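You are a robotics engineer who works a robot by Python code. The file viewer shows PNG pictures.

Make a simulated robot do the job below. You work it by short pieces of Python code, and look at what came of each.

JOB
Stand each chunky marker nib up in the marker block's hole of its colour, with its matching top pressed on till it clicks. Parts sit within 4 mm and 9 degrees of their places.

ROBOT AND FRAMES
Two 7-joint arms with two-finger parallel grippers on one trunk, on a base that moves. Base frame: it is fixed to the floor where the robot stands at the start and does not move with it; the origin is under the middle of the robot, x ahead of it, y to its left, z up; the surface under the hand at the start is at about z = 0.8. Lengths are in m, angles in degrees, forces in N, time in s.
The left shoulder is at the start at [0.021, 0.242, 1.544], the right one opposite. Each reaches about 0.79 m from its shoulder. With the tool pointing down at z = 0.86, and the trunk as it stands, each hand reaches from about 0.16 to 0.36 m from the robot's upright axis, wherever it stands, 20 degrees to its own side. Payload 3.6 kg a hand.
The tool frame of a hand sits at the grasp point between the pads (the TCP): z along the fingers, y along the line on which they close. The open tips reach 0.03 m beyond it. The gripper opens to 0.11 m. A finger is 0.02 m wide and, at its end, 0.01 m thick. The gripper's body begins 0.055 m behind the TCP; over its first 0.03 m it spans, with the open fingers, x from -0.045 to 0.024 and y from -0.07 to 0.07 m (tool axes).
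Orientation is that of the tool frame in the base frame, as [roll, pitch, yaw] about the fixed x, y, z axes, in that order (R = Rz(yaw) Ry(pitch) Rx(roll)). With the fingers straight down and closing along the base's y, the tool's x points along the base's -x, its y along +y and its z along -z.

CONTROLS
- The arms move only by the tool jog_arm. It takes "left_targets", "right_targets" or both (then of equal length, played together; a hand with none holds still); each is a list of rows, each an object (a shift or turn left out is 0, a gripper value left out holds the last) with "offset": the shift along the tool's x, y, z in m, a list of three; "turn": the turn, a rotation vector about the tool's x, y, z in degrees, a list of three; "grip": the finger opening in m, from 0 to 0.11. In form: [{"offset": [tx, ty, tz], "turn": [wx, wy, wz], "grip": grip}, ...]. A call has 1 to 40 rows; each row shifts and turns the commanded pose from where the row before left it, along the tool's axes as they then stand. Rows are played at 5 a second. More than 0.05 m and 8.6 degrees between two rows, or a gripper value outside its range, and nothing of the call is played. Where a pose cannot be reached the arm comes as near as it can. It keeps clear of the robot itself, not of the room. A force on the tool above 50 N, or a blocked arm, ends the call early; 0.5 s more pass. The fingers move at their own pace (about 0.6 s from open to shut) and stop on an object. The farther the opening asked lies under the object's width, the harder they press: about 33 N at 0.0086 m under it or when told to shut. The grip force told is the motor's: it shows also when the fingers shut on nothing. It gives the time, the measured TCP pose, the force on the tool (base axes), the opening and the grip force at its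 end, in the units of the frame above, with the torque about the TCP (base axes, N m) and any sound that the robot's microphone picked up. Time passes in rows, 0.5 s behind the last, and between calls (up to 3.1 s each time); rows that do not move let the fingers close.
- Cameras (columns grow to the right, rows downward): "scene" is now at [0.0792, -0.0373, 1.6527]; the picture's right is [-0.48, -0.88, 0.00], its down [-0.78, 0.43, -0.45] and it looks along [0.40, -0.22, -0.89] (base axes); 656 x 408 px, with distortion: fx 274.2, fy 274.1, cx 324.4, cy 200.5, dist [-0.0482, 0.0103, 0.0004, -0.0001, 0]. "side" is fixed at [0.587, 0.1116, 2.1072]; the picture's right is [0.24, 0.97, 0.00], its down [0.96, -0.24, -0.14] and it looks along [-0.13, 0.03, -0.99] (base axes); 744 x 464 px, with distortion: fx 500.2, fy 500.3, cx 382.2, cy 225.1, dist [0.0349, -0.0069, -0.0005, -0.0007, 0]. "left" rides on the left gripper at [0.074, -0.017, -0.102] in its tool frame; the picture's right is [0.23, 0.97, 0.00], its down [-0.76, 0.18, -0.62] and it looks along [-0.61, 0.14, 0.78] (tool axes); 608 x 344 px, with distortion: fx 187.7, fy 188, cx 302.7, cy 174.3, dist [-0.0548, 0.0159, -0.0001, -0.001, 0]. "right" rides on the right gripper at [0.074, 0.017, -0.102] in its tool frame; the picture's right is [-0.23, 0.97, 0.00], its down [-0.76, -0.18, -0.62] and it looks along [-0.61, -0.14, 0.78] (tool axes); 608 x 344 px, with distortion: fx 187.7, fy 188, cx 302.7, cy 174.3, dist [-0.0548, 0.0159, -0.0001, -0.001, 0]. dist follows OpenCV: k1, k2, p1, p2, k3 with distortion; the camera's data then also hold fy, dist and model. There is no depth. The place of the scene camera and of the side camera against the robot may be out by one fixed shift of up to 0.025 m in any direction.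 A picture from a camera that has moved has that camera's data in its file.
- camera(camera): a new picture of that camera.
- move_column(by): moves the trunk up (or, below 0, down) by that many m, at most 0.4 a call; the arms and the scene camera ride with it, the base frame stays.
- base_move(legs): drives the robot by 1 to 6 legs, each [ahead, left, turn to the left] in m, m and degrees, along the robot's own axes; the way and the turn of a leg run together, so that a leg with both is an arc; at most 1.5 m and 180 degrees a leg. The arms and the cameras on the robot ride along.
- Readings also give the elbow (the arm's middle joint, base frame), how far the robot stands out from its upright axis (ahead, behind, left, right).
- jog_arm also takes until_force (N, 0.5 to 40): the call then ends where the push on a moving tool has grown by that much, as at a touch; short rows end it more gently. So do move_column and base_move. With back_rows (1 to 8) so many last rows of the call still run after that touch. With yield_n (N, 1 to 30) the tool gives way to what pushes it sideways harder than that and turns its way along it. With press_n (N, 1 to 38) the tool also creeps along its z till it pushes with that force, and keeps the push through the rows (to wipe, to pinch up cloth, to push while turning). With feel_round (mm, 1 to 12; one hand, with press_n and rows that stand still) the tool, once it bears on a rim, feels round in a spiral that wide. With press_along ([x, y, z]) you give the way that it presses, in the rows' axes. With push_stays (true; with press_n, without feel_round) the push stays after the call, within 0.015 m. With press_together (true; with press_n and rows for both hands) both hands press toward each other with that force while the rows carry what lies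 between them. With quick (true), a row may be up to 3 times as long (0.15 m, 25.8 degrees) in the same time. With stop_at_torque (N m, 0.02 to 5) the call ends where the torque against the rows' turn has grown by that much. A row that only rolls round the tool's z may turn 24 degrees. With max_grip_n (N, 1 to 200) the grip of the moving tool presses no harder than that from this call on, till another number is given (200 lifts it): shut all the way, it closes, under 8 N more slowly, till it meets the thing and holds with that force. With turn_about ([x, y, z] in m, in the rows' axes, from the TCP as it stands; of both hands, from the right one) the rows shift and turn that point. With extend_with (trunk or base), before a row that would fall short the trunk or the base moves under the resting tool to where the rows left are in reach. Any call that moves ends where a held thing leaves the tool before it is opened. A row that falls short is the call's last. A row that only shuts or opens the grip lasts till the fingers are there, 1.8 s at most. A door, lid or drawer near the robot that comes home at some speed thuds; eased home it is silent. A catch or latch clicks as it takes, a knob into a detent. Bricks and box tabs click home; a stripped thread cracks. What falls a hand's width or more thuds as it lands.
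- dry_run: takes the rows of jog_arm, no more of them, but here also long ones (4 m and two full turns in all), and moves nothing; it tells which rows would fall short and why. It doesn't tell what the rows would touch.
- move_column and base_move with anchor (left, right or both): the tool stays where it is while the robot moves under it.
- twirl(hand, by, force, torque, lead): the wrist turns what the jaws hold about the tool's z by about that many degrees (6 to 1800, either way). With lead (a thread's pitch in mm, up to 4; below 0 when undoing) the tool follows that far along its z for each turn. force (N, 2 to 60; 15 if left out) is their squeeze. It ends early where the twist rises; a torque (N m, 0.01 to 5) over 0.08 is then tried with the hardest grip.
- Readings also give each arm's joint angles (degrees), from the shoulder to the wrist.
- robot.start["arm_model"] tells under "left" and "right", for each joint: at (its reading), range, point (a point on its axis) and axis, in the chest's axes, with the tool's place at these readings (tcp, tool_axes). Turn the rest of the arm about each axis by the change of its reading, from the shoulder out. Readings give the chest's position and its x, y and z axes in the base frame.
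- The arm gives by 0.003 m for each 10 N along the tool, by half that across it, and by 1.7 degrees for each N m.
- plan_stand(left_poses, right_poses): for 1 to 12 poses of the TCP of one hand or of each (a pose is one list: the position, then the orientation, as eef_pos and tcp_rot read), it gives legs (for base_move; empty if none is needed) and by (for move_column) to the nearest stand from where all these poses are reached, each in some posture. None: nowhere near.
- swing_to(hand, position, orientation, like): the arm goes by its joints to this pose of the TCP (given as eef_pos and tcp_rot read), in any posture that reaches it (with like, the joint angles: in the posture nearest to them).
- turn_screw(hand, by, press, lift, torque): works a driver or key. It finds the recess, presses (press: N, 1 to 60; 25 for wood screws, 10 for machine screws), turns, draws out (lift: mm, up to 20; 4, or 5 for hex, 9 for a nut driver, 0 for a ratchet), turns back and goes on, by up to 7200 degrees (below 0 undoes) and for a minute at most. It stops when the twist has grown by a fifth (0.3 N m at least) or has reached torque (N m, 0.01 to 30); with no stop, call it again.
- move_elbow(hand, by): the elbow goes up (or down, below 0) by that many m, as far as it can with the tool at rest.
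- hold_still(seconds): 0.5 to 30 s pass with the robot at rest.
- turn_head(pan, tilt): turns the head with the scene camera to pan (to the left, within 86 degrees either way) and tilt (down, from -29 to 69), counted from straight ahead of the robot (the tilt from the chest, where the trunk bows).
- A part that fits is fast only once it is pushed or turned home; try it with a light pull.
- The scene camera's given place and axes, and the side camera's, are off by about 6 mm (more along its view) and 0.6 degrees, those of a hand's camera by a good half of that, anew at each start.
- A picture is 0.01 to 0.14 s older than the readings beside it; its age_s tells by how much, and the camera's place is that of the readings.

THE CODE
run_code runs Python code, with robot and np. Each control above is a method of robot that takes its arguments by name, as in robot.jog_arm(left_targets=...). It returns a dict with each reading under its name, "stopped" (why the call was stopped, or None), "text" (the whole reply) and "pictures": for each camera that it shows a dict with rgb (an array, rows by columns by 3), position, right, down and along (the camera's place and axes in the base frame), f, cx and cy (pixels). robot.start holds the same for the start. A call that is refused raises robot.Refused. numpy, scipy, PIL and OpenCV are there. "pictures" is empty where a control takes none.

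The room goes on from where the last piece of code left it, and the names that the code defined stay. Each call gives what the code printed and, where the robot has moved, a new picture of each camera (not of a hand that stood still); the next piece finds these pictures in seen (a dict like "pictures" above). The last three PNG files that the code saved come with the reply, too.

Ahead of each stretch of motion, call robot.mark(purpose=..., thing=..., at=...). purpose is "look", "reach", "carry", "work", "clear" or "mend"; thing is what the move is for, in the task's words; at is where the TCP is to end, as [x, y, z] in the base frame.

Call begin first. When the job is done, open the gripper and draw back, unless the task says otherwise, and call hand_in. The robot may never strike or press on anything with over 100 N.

Request:
begin()

```text
The code runs in /workdir/runs/start0.
clock: 0.0
left_eef_pos: [0.4073, 0.0611, 1.0951]
left_tcp_rot: [-180.0, -0.1, 180.0]
left_contact_force: [0.8, 0.4, 0.2]
left_moment: [0.02, -0.01, -0.01]
left_gripper_width: 0.11
left_gripper_force: 0.1
left_joint angles: [20.6, -5.5, -28.0, 79.5, 48.5, -124.5, 72.5]
left_elbow: [0.1547, 0.198, 1.2622]
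right_eef_pos: [0.3987, -0.2861, 1.0643]
right_tcp_rot: [-179.9, 0.0, -179.9]
right_contact_force: [0.6, -0.7, -0.2]
right_moment: [0.02, -0.04, -0.05]
right_gripper_width: 0.1099
right_gripper_force: 0.2
right_joint angles: [13.4, -7.7, 17.2, 86.3, 128.3, 119.5, 122.8]
right_elbow: [0.1188, -0.2112, 1.2509]
trunk travel left (down, up): [-0.657, 0.106]
robot x, y, heading: [-0.0022, 0.0008, -0.0]
stands out: [0.462, 0.278, 0.3, 0.356]
chest position: [0.0007, -0.0006, 1.5438]
chest axes: [[1.0, 0.0, -0.0029], [0.0, 1.0, 0.0001], [0.0029, -0.0001, 1.0]]
head pan, tilt: [-28.8, 63.1]
at 0 s; pictures: scene, right, left, side
```

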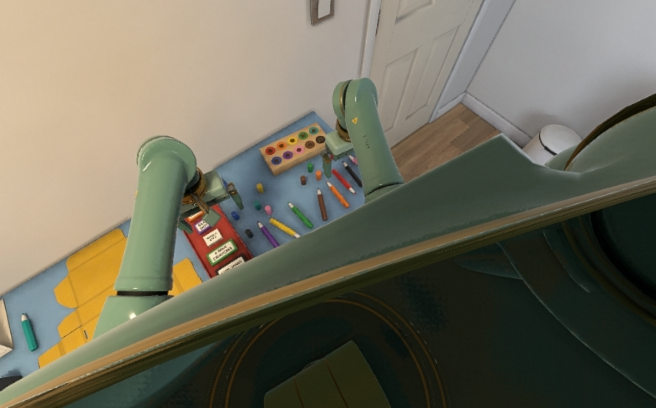

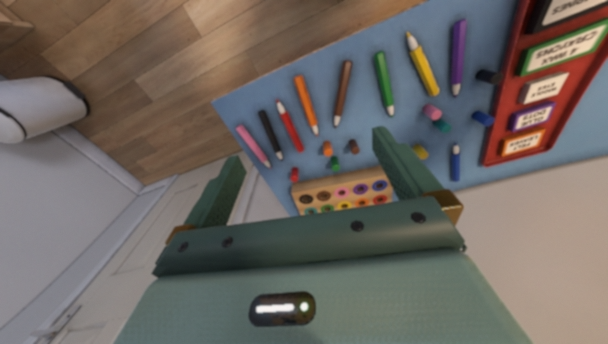

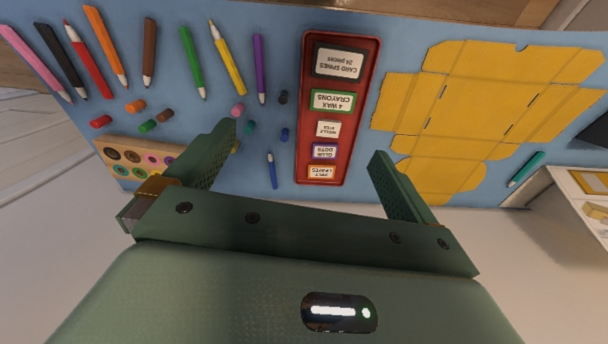

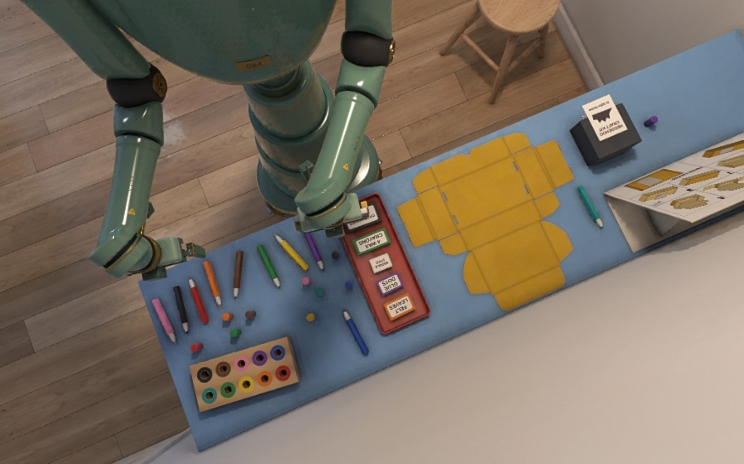

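```python
import cv2, json, os
from PIL import Image
S=robot.start
print(S.keys())
for k,p in S['pictures'].items():
    print(k,{a:(b if a!='rgb' else b.shape) for a,b in p.items()})
print(S['arm_model'])
def crop(p,box,s,name):
    im=Image.fromarray(p['rgb'] if isinstance(p,dict) else p).crop(box)
    im=im.resize((int(im.width*s),int(im.height*s)),Image.LANCZOS); im.save(name)
crop(S['pictures']['side'],(130,220,400,440),5,'a.png')
crop(S['pictures']['right'],(200,0,540,240),4,'b.png')
crop(S['pictures']['side'],(540,70,744,270),5,'c.png')
```

```text
dict_keys(['stopped', 'text', 'clock', 'left_eef_pos', 'left_tcp_rot', 'left_contact_force', 'left_moment', 'left_gripper_width', 'left_gripper_force', 'left_joint angles', 'left_elbow', 'right_eef_pos', 'right_tcp_rot', 'right_contact_force', 'right_moment', 'right_gripper_width', 'right_gripper_force', 'right_joint angles', 'right_elbow', 'trunk travel left (down, up)', 'robot x, y, heading', 'stands out', 'chest position', 'chest axes', 'head pan, tilt', 'pictures', 'arm_model'])
scene {'position': array([ 0.0792, -0.0373,  1.6527]), 'right': array([-4.825e-01, -8.759e-01,  1.000e-04]), 'down': array([-0.781 ,  0.4302, -0.4527]), 'along': array([ 0.3965, -0.2185, -0.8916]), 'f': 274.2, 'cx': 324.4, 'cy': 200.5, 'fy': 274.1, 'dist': array([-0.0482,  0.0103,  0.0004, -0.0001,  0.    ]), 'model': 'radial', 'age_s': 0.097, 'rgb': (408, 656, 3)}
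right {'position': array([ 0.3245, -0.2696,  1.1658]), 'right': array([ 2.272e-01,  9.738e-01, -3.000e-04]), 'down': array([ 0.7623, -0.1776,  0.6224]), 'along': array([ 0.6061, -0.1416, -0.7827]), 'f': 187.7, 'cx': 302.7, 'cy': 174.3, 'fy': 188.0, 'dist': array([-0.0548,  0.0159, -0.0001, -0.001 ,  0.    ]), 'model': 'radial', 'age_s': 0.115, 'rgb': (344, 608, 3)}
left {'position': array([0.3324, 0.0441, 1.1969]), 'right': array([-0.2277,  0.9737,  0.0011]), 'down': array([0.7615, 0.1774, 0.6234]), 'along': array([ 0.6068,  0.1428, -0.7819]), 'f': 187.7, 'cx': 302.7, 'cy': 174.3, 'fy': 188.0, 'dist': array([-0.0548,  0.0159, -0.0001, -0.001 ,  0.    ]), 'model': 'radial', 'age_s': 0.099, 'rgb': (344, 608, 3)}
side {'position': array([0.587 , 0.1116, 2.1072]), 'right': array([0.2447, 0.9696, 0.    ]), 'down': array([ 0.9606, -0.2425, -0.1359]), 'along': array([-0.1318,  0.0333, -0.9907]), 'f': 500.2, 'cx': 382.2, 'cy': 225.1, 'fy': 500.3, 'dist': array([ 0.0349, -0.0069, -0.0005, -0.0007,  0.    ]), 'model': 'radial', 'age_s': 0.1, 'rgb': (464, 744, 3)}
{'left': {'at': [20.57, -5.46, -27.98, 79.52, 48.5, -124.51, 72.51], 'range': [[-66.0, 170.0], [-23.0, 147.0], [-147.0, 147.0], [2.0, 144.0], [-164.0, 164.0], [-164.0, 164.0], [-172.0, 172.0]], 'point': [[0.0195, 0.1738, 0.0002], [0.0195, 0.2418, 0.0002], [0.0523, 0.2329, -0.087], [0.1524, 0.1985, -0.2802], [0.2375, 0.1543, -0.2925], [0.4061, 0.061, -0.2578], [0.4063, 0.061, -0.3128]], 'axis': [[0.0, -1.0, 0.0001], [0.9361, 0.0, 0.3517], [-0.3501, 0.0951, 0.9319], [-0.4688, -0.8791, -0.0864], [-0.8611, 0.4766, -0.177], [-0.8273, -0.2604, 0.4978], [-0.0028, -0.0002, 1.0]], 'slides': [False, False, False, False, False, False, False], 'tcp': [0.4066, 0.061, -0.4478], 'tool_axes': [[-1.0, -0.0001, -0.0028], [-0.0001, 1.0, 0.0002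], [0.0028, 0.0002, -1.0]]}, 'right': {'at': [13.44, -7.67, 17.18, 86.33, 128.26, 119.49, 122.8], 'range': [[-66.0, 170.0], [-23.0, 147.0], [-147.0, 147.0], [2.0, 144.0], [-164.0, 164.0], [-164.0, 164.0], [-172.0, 172.0]], 'point': [[0.0195, -0.1736, 0.0003], [0.0195, -0.2416, 0.0003], [0.0411, -0.2291, -0.0899], [0.1188, -0.2085, -0.2951], [0.2114, -0.2302, -0.3123], [0.3977, -0.2858, -0.2884], [0.3979, -0.2858, -0.3434]], 'axis': [[0.0, -1.0, 0.0001], [-0.9726, 0.0, -0.2327], [0.2306, 0.1334, -0.9639], [-0.2576, -0.9468, -0.1927], [0.9512, -0.2836, 0.1218], [0.7295, 0.4691, -0.4977], [0.0031, 0.0003, -1.0]], 'slides': [False, False, False, False, False, False, False], 'tcp': [0.3983, -0.2857, -0.4784], 'tool_axes': [[-1.0, 0.0001, -0.0031], [0.0001, 1.0, 0.0003], [0.0031, 0.0003, -1.0]]}}
at 0 s; pictures: a.png, b.png, c.png
```

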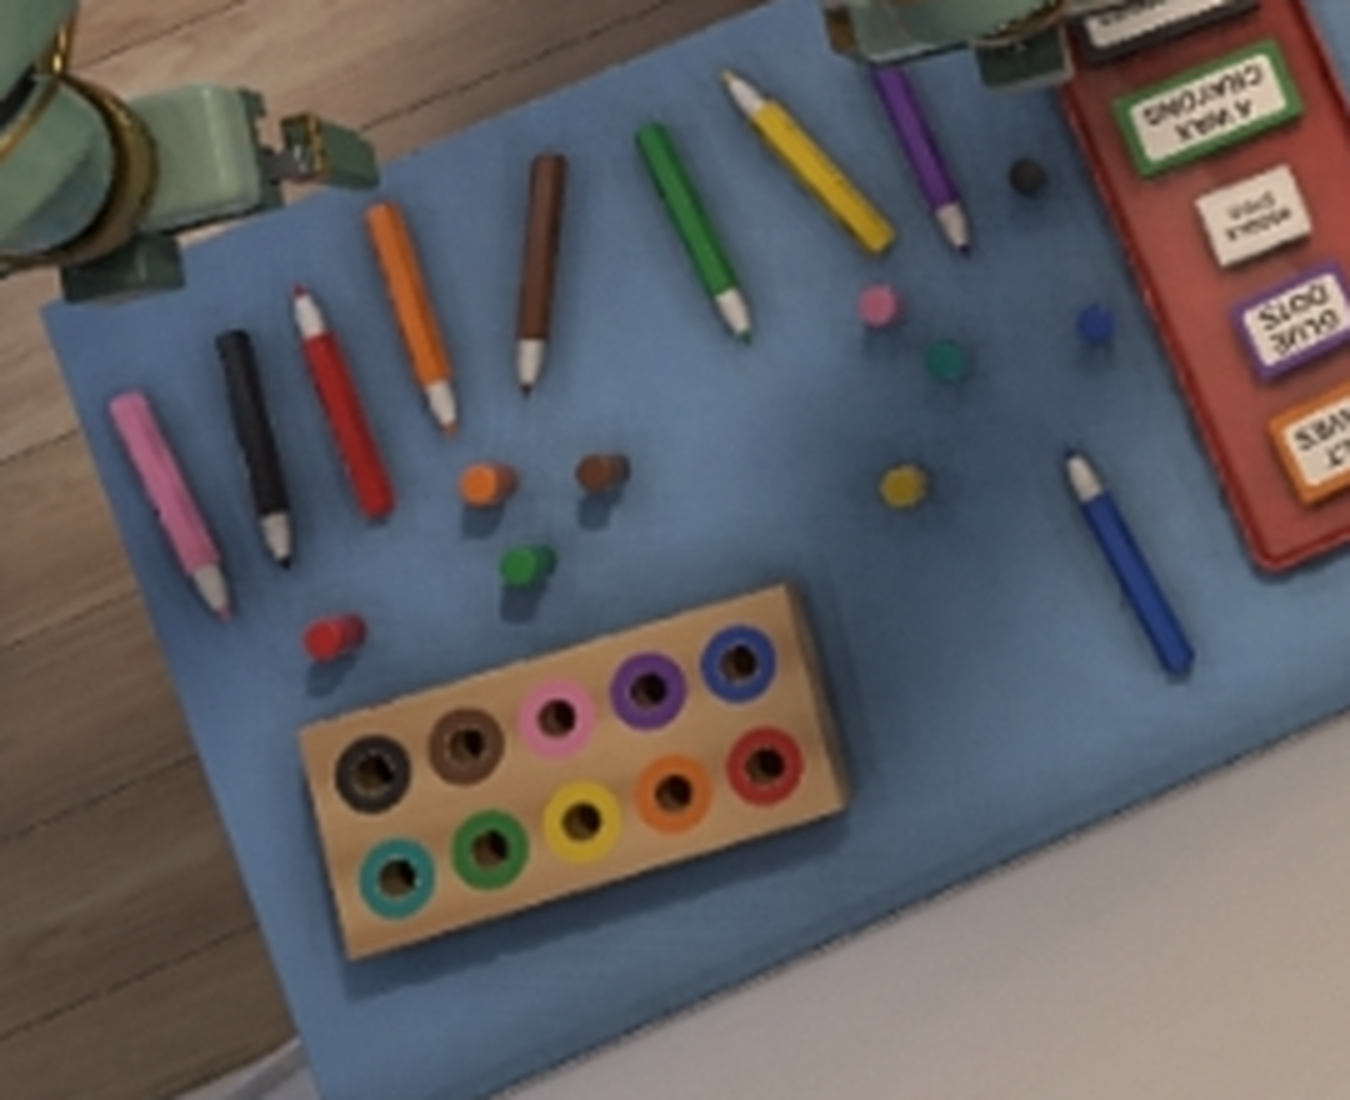

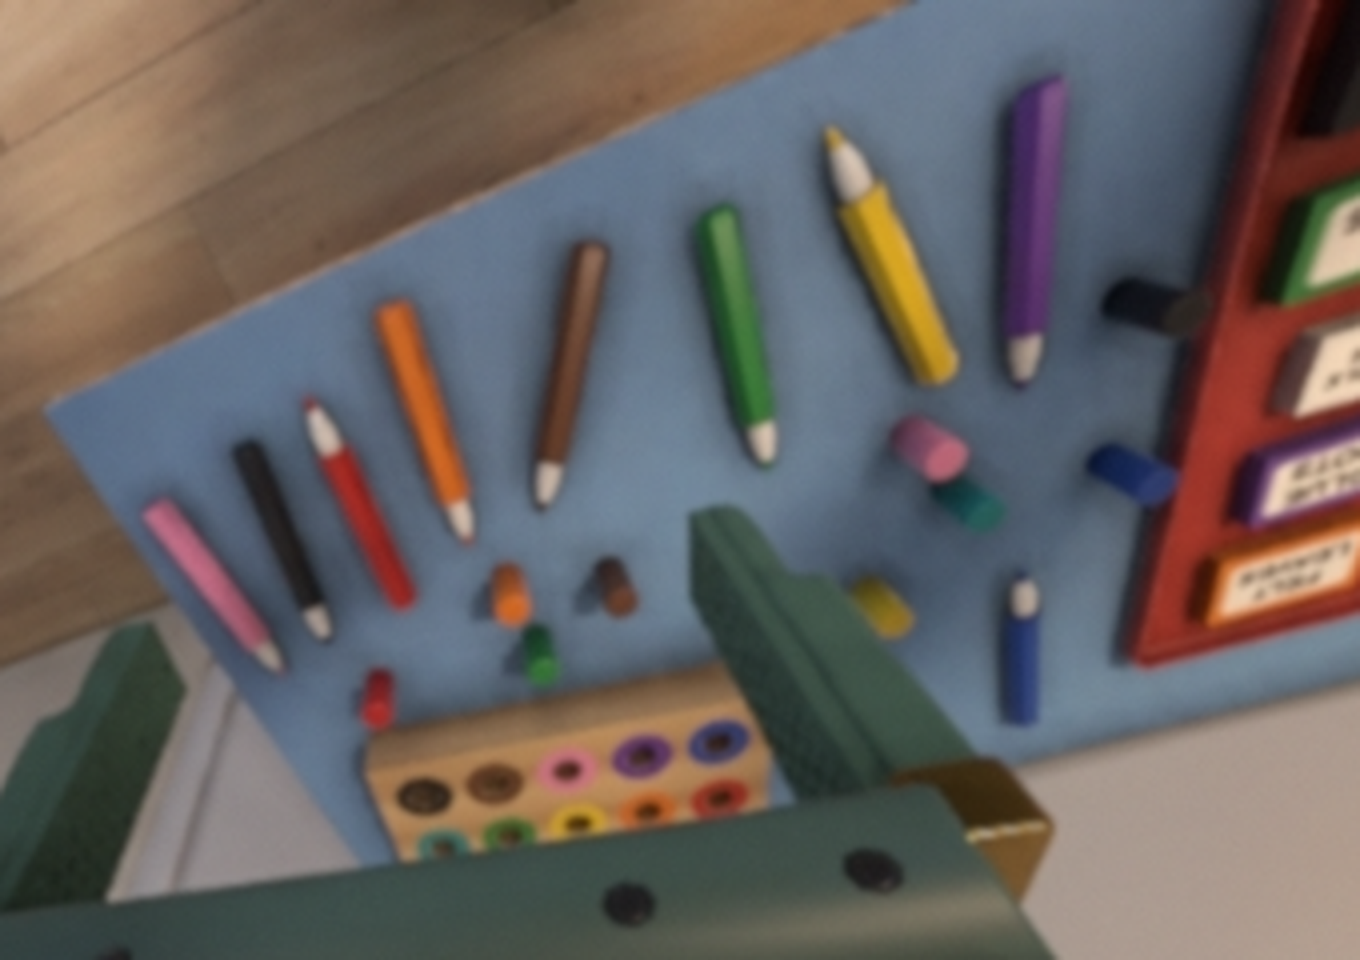

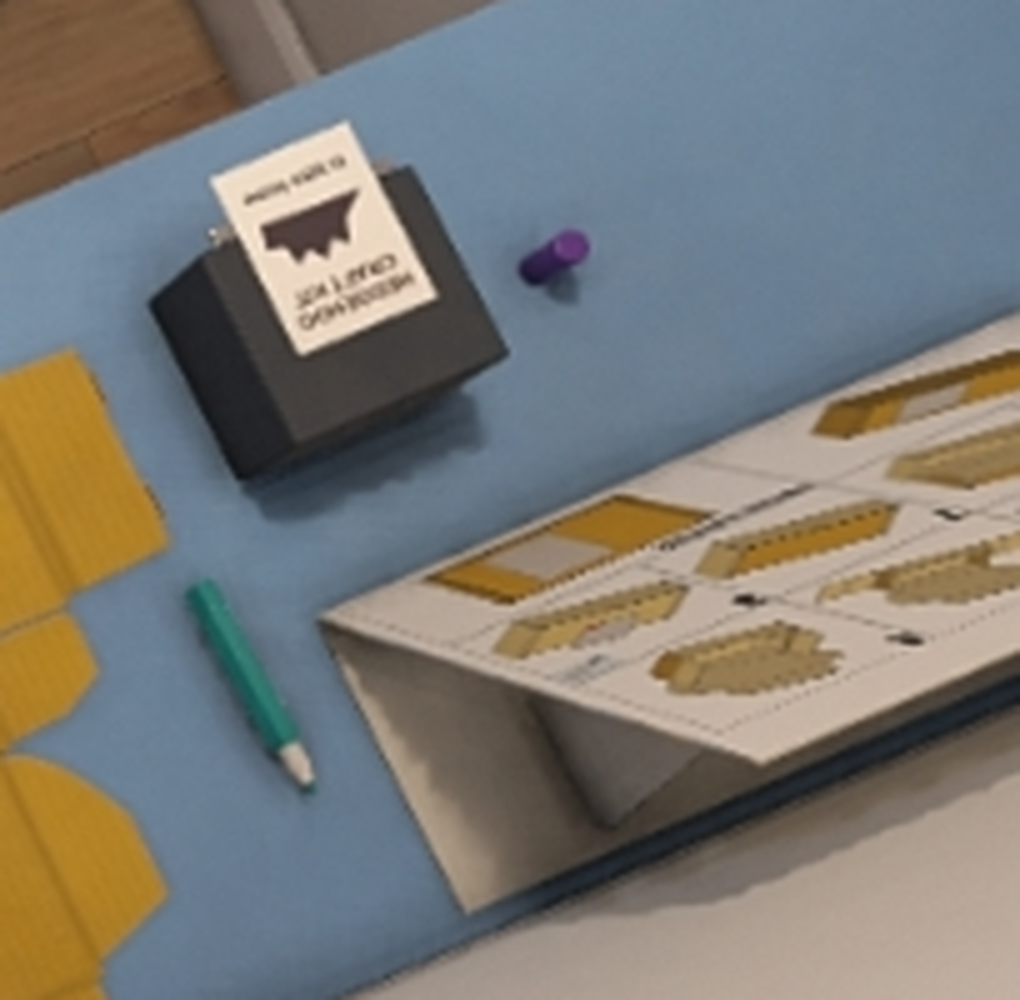

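```python
from scipy.spatial.transform import Rotation as Rot
from scipy.optimize import least_squares
def avgcam(name,n=6):
    ps=[robot.camera(camera=name)['pictures'][name] for _ in range(n)]
    p=dict(ps[-1]); p['rgb']=np.mean([q['rgb'].astype(float) for q in ps],0).round().astype(np.uint8); return p
P0={k:avgcam(k,4) for k in ['side','scene','right','left']}
def camR(p):
    R=np.array([p['right'],p['down'],p['along']]).T
    u,s,vt=np.linalg.svd(R); return u@vt
def Kof(p): return np.array([[p['f'],0,p['cx']],[0,p['fy'],p['cy']],[0,0,1.]])
def proj(p,X):
    X=np.atleast_2d(X); c=(X-p['position'])@camR(p)
    x=c[:,0]/c[:,2]; y=c[:,1]/c[:,2]; k1,k2,p1,p2,k3=p['dist']; r2=x*x+y*y
    d=1+k1*r2+k2*r2**2+k3*r2**3
    xd=x*d+2*p1*x*y+p2*(r2+2*x*x); yd=y*d+p1*(r2+2*y*y)+2*p2*x*y
    return np.c_[p['f']*xd+p['cx'],p['fy']*yd+p['cy']]
def ray(p,uv):
    uv=np.atleast_2d(np.array(uv,float))
    n=cv2.undistortPointsIter(uv.reshape(-1,1,2),Kof(p),np.array(p['dist']),None,None,(3,50,1e-9)).reshape(-1,2)
    d=np.c_[n,np.ones(len(n))]@camR(p).T
    return d/np.linalg.norm(d,axis=1)[:,None]
def onz(p,uv,z):
    d=ray(p,uv); return p['position']+d*((z-p['position'][2])/d[:,2])[:,None]
def ortho(p,z,xr,yr,res=0.0005):
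    xs=np.arange(xr[1],xr[0],-res); ys=np.arange(yr[1],yr[0],-res)
    Y,X=np.meshgrid(ys,xs); uv=proj(p,np.c_[X.ravel(),Y.ravel(),np.full(X.size,z)]).astype(np.float32)
    return cv2.remap(p['rgb'],uv[:,0].reshape(X.shape),uv[:,1].reshape(X.shape),cv2.INTER_CUBIC)
def gridimg(im,xr,yr,res,step=0.05):
    im=im.copy()
    for x in np.arange(np.ceil(xr[0]/step)*step,xr[1],step):
        r=int(round((xr[1]-x)/res)); cv2.line(im,(0,r),(im.shape[1],r),(255,255,255),1); cv2.putText(im,'%.2f'%x,(2,r-2),0,0.4,(255,255,0),1)
    for y in np.arange(np.ceil(yr[0]/step)*step,yr[1],step):
        c=int(round((yr[1]-y)/res)); cv2.line(im,(c,0),(c,im.shape[0]),(255,255,255),1); cv2.putText(im,'%.2f'%y,(c+2,12),0,0.4,(255,255,0),1)
    return im
xr=(0.1,1.0); yr=(-0.6,1.1)
Image.fromarray(gridimg(ortho(P0['side'],0.8,xr,yr,0.001),xr,yr,0.001,0.1)).save('a.png')
crop(P0['scene'],(170,100,400,280),6,'b.png')
crop(P0['left'],(0,0,400,210),4,'c.png')
print(robot.camera(camera='side')['text'])
```

```text
taken
at 0 s; pictures: a.png, b.png, c.png
```

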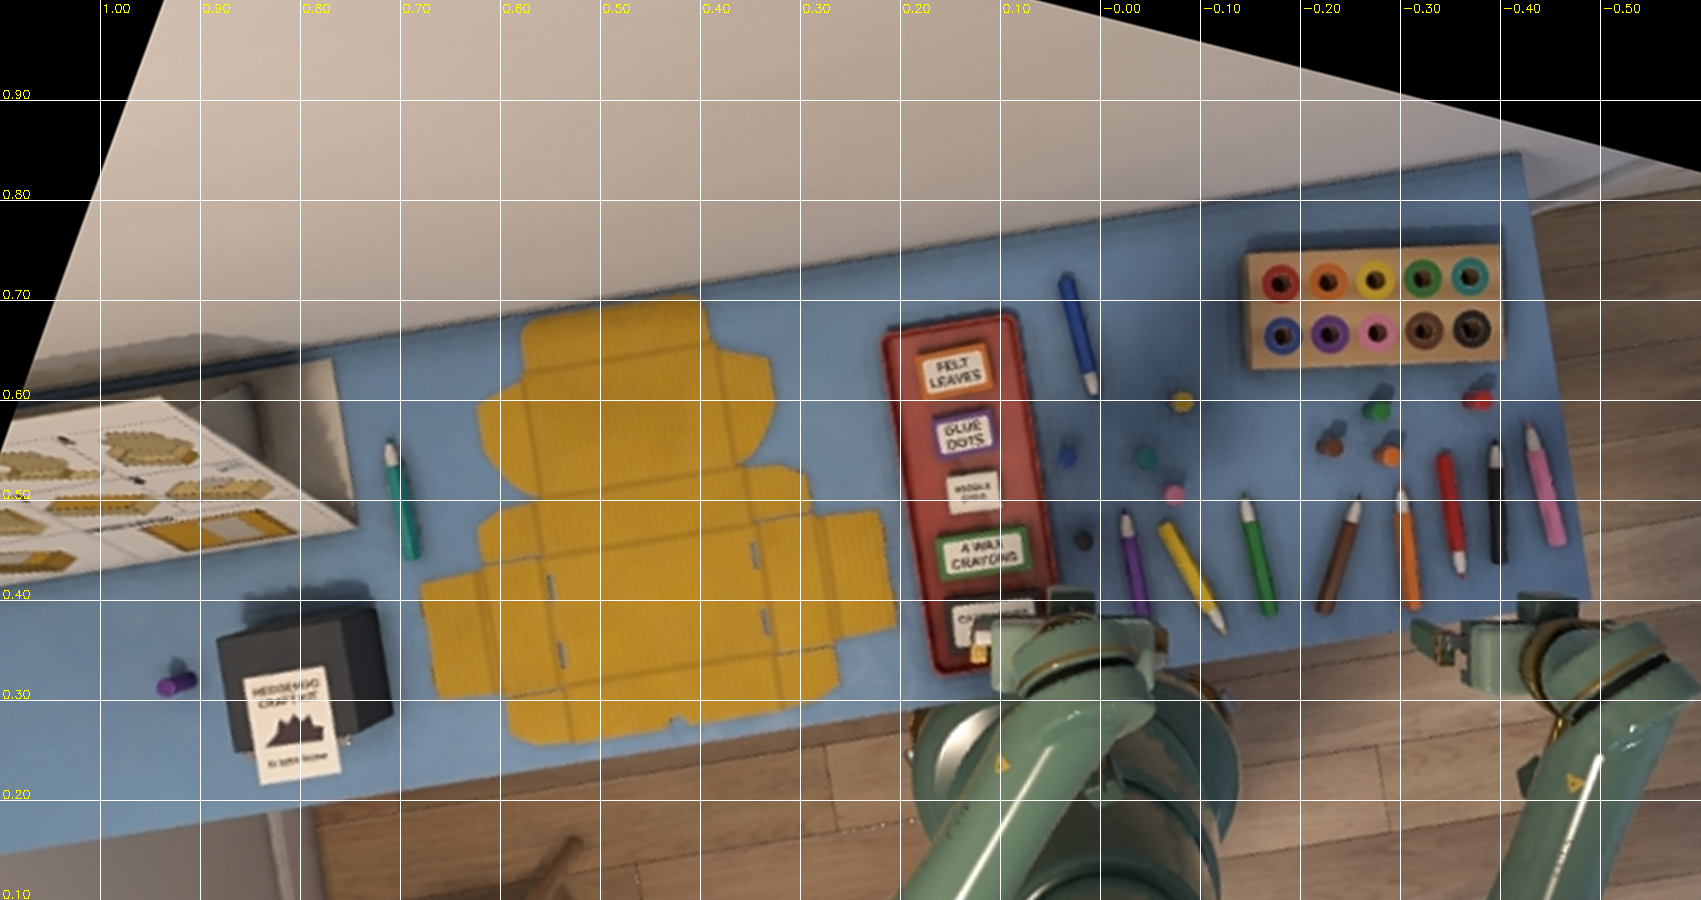

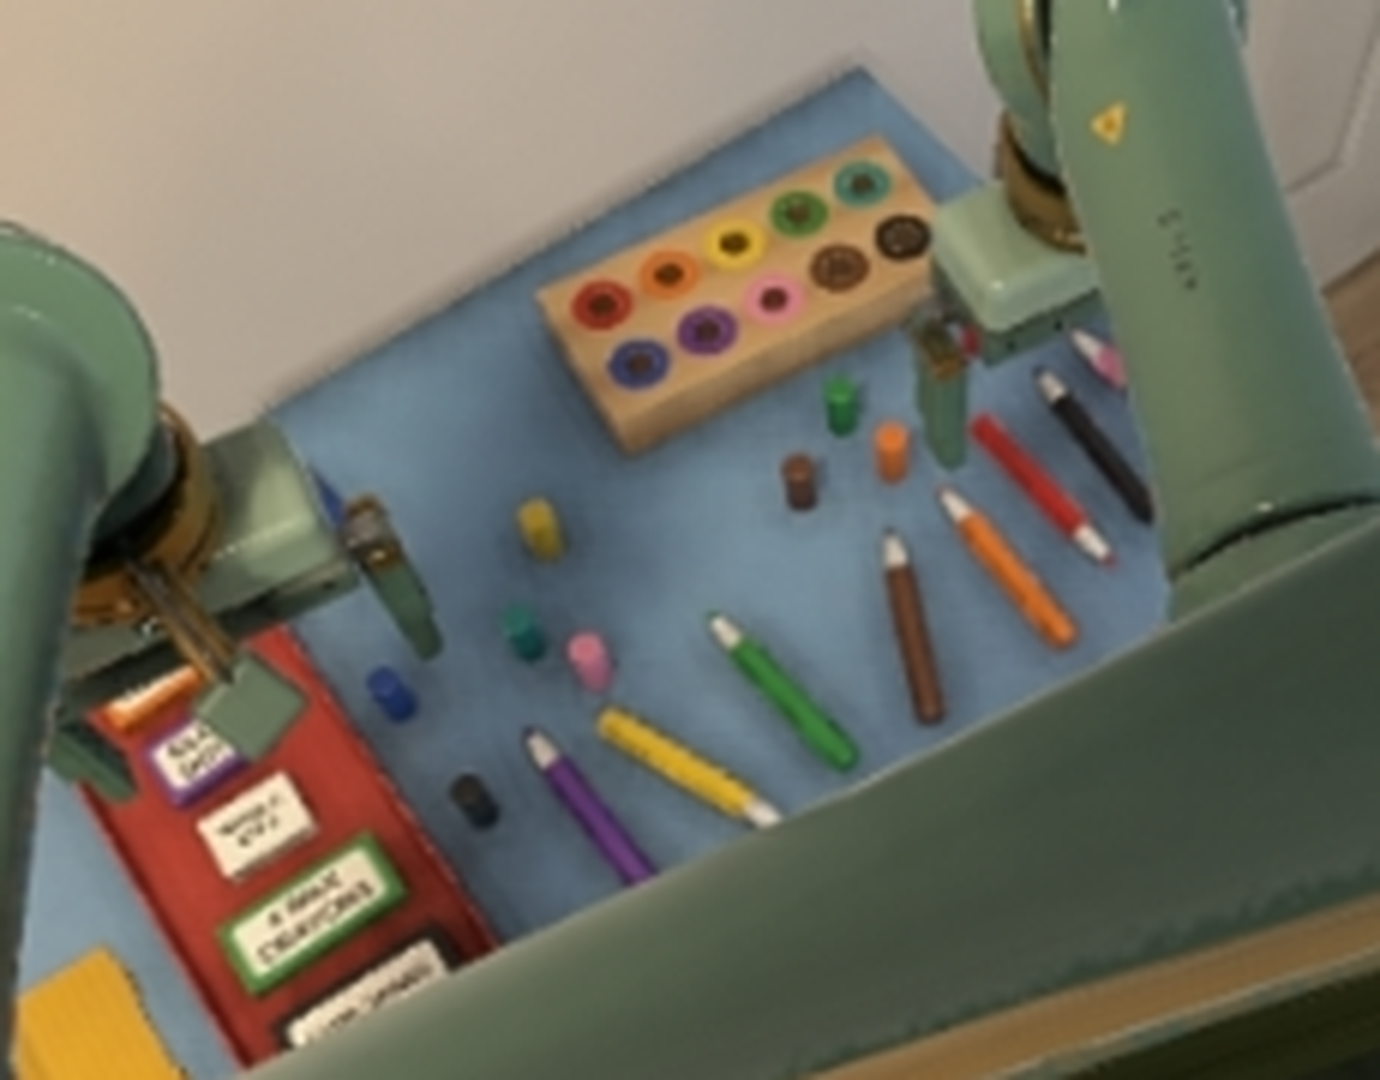

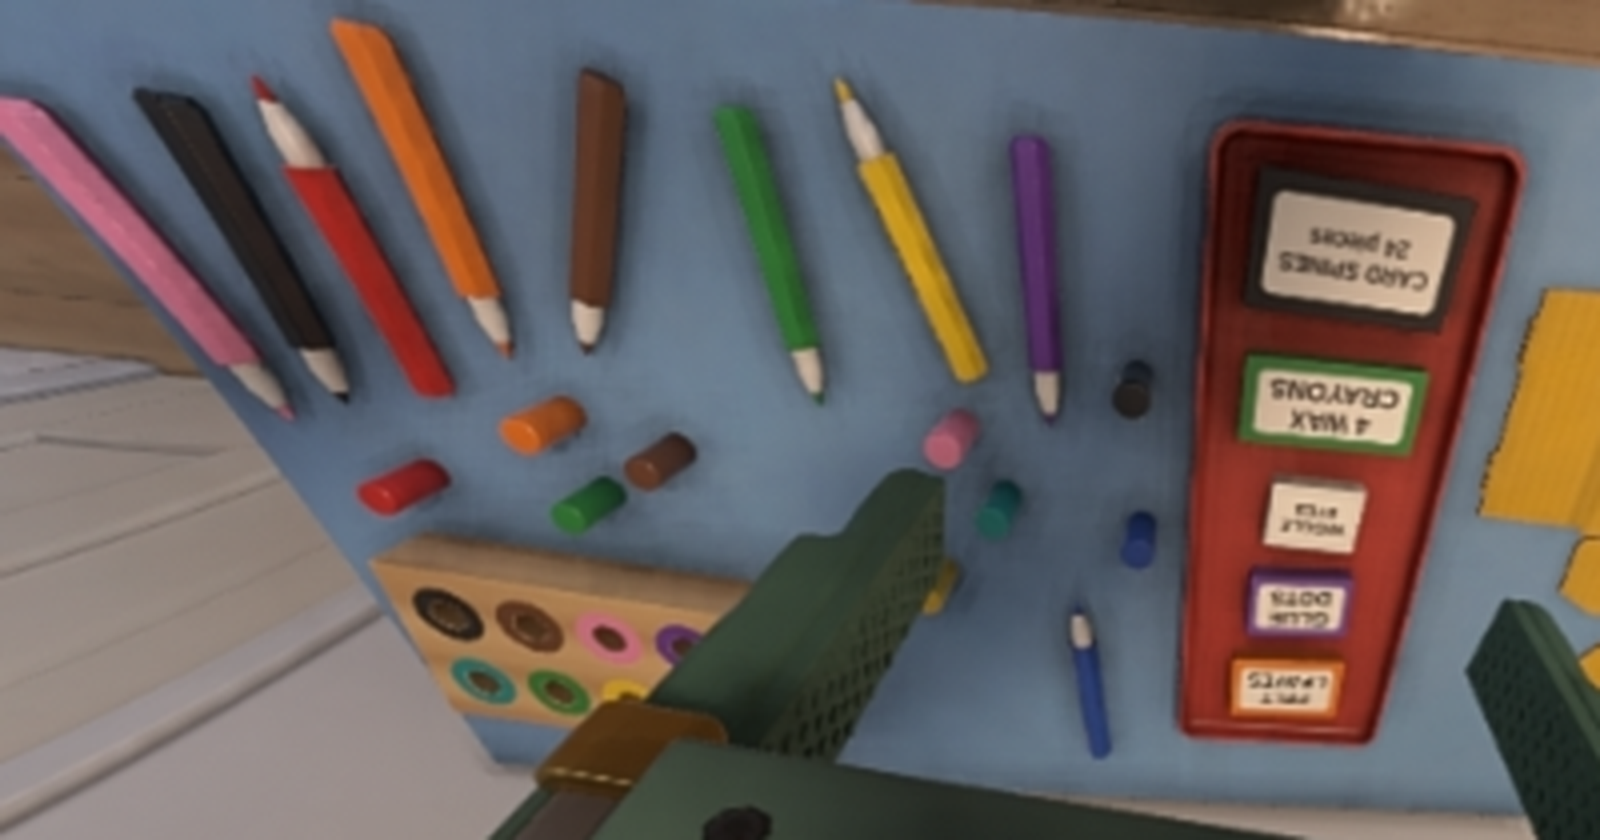

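```python
def unc(d,x0,y0,s): return {k:np.array([x0+(v[0]+.5)/s-.5,y0+(v[1]+.5)/s-.5]) for k,v in d.items()}
O={}
O['side']=unc(dict(h_black=(373,773),h_brown=(466,745),h_pink=(557,718),h_purple=(648,690),h_blue=(739,663),h_teal=(397,878),h_green=(490,849),h_yellow=(581,822),h_orange=(673,794),h_red=(765,765),
 b_nr=(300,732),b_nl=(787,584),b_fl=(836,808),b_fr=(349,960),
 c_red=(323,640),c_orange=(480,485),c_green=(519,567),c_brown=(596,474),c_pink=(879,305),c_teal=(945,361),c_yellow=(903,487),c_black=(1026,177),c_blue=(1095,325),
 t_pink=(228,620),t_black=(287,569),t_red=(298,284),t_orange=(452,438),t_brown=(526,395),t_green=(749,345),t_yellow=(725,70),t_purple=(965,254),t_blue=(1070,449),T_nr=(44,310)),130,220,5)
O['scene']=unc(dict(h_red=(602,304),h_orange=(668,274),h_yellow=(734,243),h_green=(798,214),h_teal=(862,184),h_blue=(639,364),h_purple=(707,331),h_pink=(773,299),h_brown=(839,267),h_black=(903,236),
 b_fl=(535,294),b_fr=(880,135),b_nl=(615,427),c_green=(841,390),c_orange=(891,437),c_brown=(798,467),c_yellow=(536,515),c_teal=(520,621),c_pink=(587,648),c_blue=(384,683),c_black=(469,789),
 t_orange=(941,485),t_brown=(891,528),t_green=(711,612),t_purple=(528,728),t_black=(1037,367),t_red=(1113,565),t_pink=(1068,329)),170,100,6)
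O['left']=unc(dict(h_black=(448,613),h_brown=(529,626),h_pink=(608,637),h_teal=(483,681),h_green=(559,692),b_nr=(372,561),
 c_red=(380,497),c_orange=(522,433),c_green=(571,515),c_brown=(645,471),c_pink=(944,449),c_teal=(996,523),c_black=(1132,398),c_blue=(1138,553),
 t_pink=(294,418),t_black=(349,402),t_red=(255,76),t_orange=(510,358),t_brown=(587,354),t_green=(821,405),t_yellow=(840,78),t_purple=(1051,424),t_blue=(1077,603)),0,0,4)
O['right']=unc(dict(h_black=(425,796),h_brown=(495,783),h_pink=(568,770),h_purple=(642,756),h_blue=(718,742),h_yellow=(578,824),h_orange=(648,811),h_red=(720,798),
 c_red=(378,714),c_orange=(511,609),c_green=(541,670),c_brown=(620,600),c_pink=(946,461),c_teal=(982,513),c_black=(1185,313),c_blue=(1155,484),c_yellow=(894,621),
 t_pink=(283,675),t_black=(328,643),t_red=(309,397),t_orange=(470,545),t_brown=(541,511),t_green=(767,470),t_yellow=(830,126),t_purple=(1020,390),t_blue=(1022,567),T_nr=(47,408)),200,0,4)
def adj(p,c):
    # c: shift (cam axes), rotvec (cam axes)
    q=dict(p); R=camR(p); q['position']=p['position']+R@c[:3]; R2=R@Rot.from_rotvec(c[3:]).as_matrix()
    q['right'],q['down'],q['along']=R2.T; return q
names=sorted({k for o in O.values() for k in o}); cams=list(O)
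X0=np.array([onz(P0['side'],O['side'][k],0.83)[0] for k in names])
def res(v):
    C=v[:24].reshape(4,6); X=v[24:].reshape(-1,3); r=[]
    for i,c in enumerate(cams):
        q=adj(P0[c],C[i]); ks=list(O[c]); r.append(((proj(q,X[[names.index(k) for k in ks]])-np.array([O[c][k] for k in ks]))/0.4).ravel())
        sp,sr=(0.015,0.006) if c in('side','scene') else (0.002,0.0035)
        r+= [C[i,:3]/sp,C[i,3:]/sr]
    for pre in 'hct':
        z=X[[i for i,k in enumerate(names) if k[0]==pre or (pre=='h' and k[0]=='b')],2]; r.append((z-z.mean())/0.0003)
    return np.concatenate(r)
s=least_squares(res,np.r_[np.zeros(24),X0.ravel()],loss='soft_l1',x_scale=0.01)
np.set_printoptions(precision=4,suppress=True,linewidth=160)
C0=s.x[:24].reshape(4,6); XB=dict(zip(names,s.x[24:].reshape(-1,3)))
for i,c in enumerate(cams): print(c,camR(P0[c])@C0[i,:3],np.degrees(C0[i,3:]))
for k in names: print(k,XB[k])
print(np.sqrt(np.mean(s.fun**2)))
```

```text
side [-0.0073  0.0114 -0.0052] [ 0.0442  0.0952 -0.1975]
scene [-0.0089  0.0058 -0.0115] [-0.0077  0.0984  0.3378]
left [ 0.0045  0.0006 -0.0001] [-0.145   0.0251 -0.1317]
right [-0.0033 -0.0002  0.0011] [-0.2151 -0.1928 -0.343 ]
T_nr [ 0.395  -0.4797  0.7838]
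b_fl [ 0.7341 -0.1271  0.8319]
b_fr [ 0.7449 -0.3703  0.8319]
b_nl [ 0.6232 -0.1282  0.8319]
b_nr [ 0.6344 -0.3728  0.8319]
c_black [0.4547 0.0329 0.8258]
c_blue [0.536  0.05   0.8257]
c_brown [ 0.5471 -0.2105  0.8256]
c_green [ 0.583  -0.2569  0.8256]
c_orange [ 0.539  -0.268   0.8257]
c_pink [ 0.5008 -0.0552  0.8257]
c_red [ 0.594  -0.3564  0.8257]
c_teal [ 0.5355 -0.029   0.8255]
c_yellow [ 0.5921 -0.0639  0.8257]
h_black [ 0.6622 -0.3428  0.8319]
h_blue [ 0.6552 -0.1594  0.8319]
h_brown [ 0.6605 -0.2969  0.8319]
h_green [ 0.7115 -0.2947  0.8319]
h_orange [ 0.708  -0.2032  0.8319]
h_pink [ 0.6587 -0.2511  0.8319]
h_purple [ 0.6568 -0.2052  0.8319]
h_red [ 0.7059 -0.1571  0.8319]
h_teal [ 0.7135 -0.3409  0.8319]
h_yellow [ 0.7099 -0.2492  0.8319]
t_black [ 0.5561 -0.3778  0.7983]
t_blue [0.5931 0.0197 0.7983]
t_brown [ 0.5004 -0.2441  0.7984]
t_green [ 0.5025 -0.1278  0.7983]
t_orange [ 0.5118 -0.2844  0.7984]
t_pink [ 0.5728 -0.4112  0.7983]
t_purple [ 0.486  -0.0082  0.7984]
t_red [ 0.4155 -0.3462  0.7985]
t_yellow [ 0.3599 -0.1099  0.7984]
0.5621684793770959
at 0 s; pictures: none, as the robot has not moved
```

```python
AM=S['arm_model']
def rotm(a,t):
    a=np.array(a,float); a/=np.linalg.norm(a); K=np.array([[0,-a[2],a[1]],[a[2],0,-a[0]],[-a[1],a[0],0]])
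    return np.eye(3)+np.sin(t)*K+(1-np.cos(t))*K@K
def fk(h,q,full=False):
    m=AM[h]; R=np.eye(3); t=np.zeros(3); pts=[]; axs=[]
    for i in range(7):
        p=np.array(m['point'][i]); a=np.array(m['axis'][i]); pts.append(R@p+t); axs.append(R@a)
        Ri=rotm(a,np.radians(q[i]-m['at'][i])); t=t+R@(p-Ri@p); R=R@Ri
    P=R@np.array(m['tcp'])+t; RR=R@np.array(m['tool_axes']).T
    return (P,RR,np.array(pts),np.array(axs)) if full else (P,RR)
for h in ['left','right']:
    P,R,pts,axs=fk(h,np.zeros(7),True); print(h,P,'\n',R,'\n',np.c_[pts,axs])
def eul(R): return Rot.from_matrix(R).as_euler('xyz',degrees=True)
def Rof(e): return Rot.from_euler('xyz',e,degrees=True).as_matrix()
def toolR(yaw,tilt,flip=False):
    # fingers lean toward heading yaw by tilt from straight down; camera behind (flip: in front)
    R=Rot.from_euler('z',yaw,degrees=True).as_matrix()@Rot.from_euler('y',-tilt,degrees=True).as_matrix()@np.diag([-1.,1,-1])
    return R@np.diag([-1.,-1,1]) if flip else R
print(toolR(0,45))
poses=[list(np.r_[0.71,-0.34,0.90,eul(toolR(0,60))]),list(np.r_[0.71,-0.34,0.95,eul(toolR(0,0))]),list(np.r_[0.5,-0.42,0.82,eul(toolR(0,-30))]),list(np.r_[0.42,-0.02,0.82,eul(toolR(0,-30))]),list(np.r_[0.71,-0.16,0.95,eul(toolR(0,0))])]
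for i in range(len(poses)):
    print(i,robot.plan_stand(right_poses=[poses[i]])['text'])
print(robot.plan_stand(right_poses=poses))
```

```text
left [ 0.0198  0.2418 -0.7897] 
 [[-1.     -0.      0.0004]
 [-0.      1.      0.    ]
 [-0.0004  0.     -1.    ]] 
 [[ 0.0195  0.1738  0.0002  0.     -1.      0.0001]
 [ 0.0195  0.2418  0.0002  1.     -0.      0.0004]
 [ 0.0196  0.2418 -0.0934 -0.0004 -0.      1.    ]
 [ 0.0488  0.2418 -0.3117 -0.0001 -1.     -0.    ]
 [ 0.0197  0.2418 -0.4039 -0.0004 -0.      1.    ]
 [ 0.0198  0.2418 -0.5997 -0.0002 -0.866   0.5001]
 [ 0.0198  0.2418 -0.6547 -0.0004 -0.      1.    ]]
right [ 0.0196 -0.2415 -0.7898] 
 [[-1.     -0.      0.0002]
 [-0.      1.      0.0001]
 [-0.0002  0.0001 -1.    ]] 
 [[ 0.0195 -0.1736  0.0003  0.     -1.      0.0001]
 [ 0.0195 -0.2416  0.0003 -1.      0.     -0.0003]
 [ 0.0195 -0.2416 -0.0933  0.0003 -0.0001 -1.    ]
 [ 0.0487 -0.2416 -0.3117 -0.     -1.      0.    ]
 [ 0.0195 -0.2416 -0.4039  0.0002 -0.0001 -1.    ]
 [ 0.0196 -0.2416 -0.5998  0.     -0.8659 -0.5002]
 [ 0.0196 -0.2416 -0.6548  0.0002  0.0001 -1.    ]]
[[-0.7071  0.      0.7071]
 [ 0.      1.      0.    ]
 [-0.7071  0.     -0.7071]]
0 legs: []
by: -0.5
1 legs: [[0.15, 0.0, 0.0]]
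by: -0.4
2 legs: []
by: -0.6
3 legs: []
by: -0.5
4 legs: [[0.15, 0.0, 0.0]]
by: -0.4
{'stopped': None, 'text': 'legs: [[0.15, 0.0, 0.0]]\nby: -0.4', 'legs': [[0.15, 0.0, 0.0]], 'by': -0.4, 'pictures': {}}
at 0 s; pictures: scene, side
```

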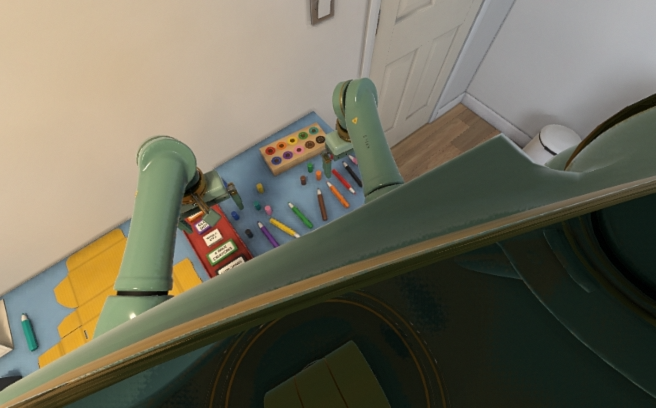

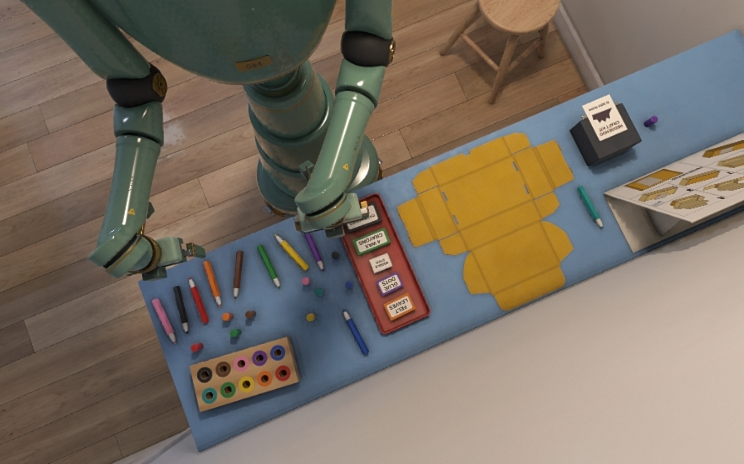

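```python
PA={c:adj(P0[c],C0[i]) for i,c in enumerate(cams)}
crop(P0['left'],(440,20,608,270),5,'a.png')
crop(P0['scene'],(0,260,140,408),7,'b.png')
crop(P0['side'],(200,0,620,260),3.5,'c.png')
```

```text
at 0 s; pictures: a.png, b.png, c.png
```

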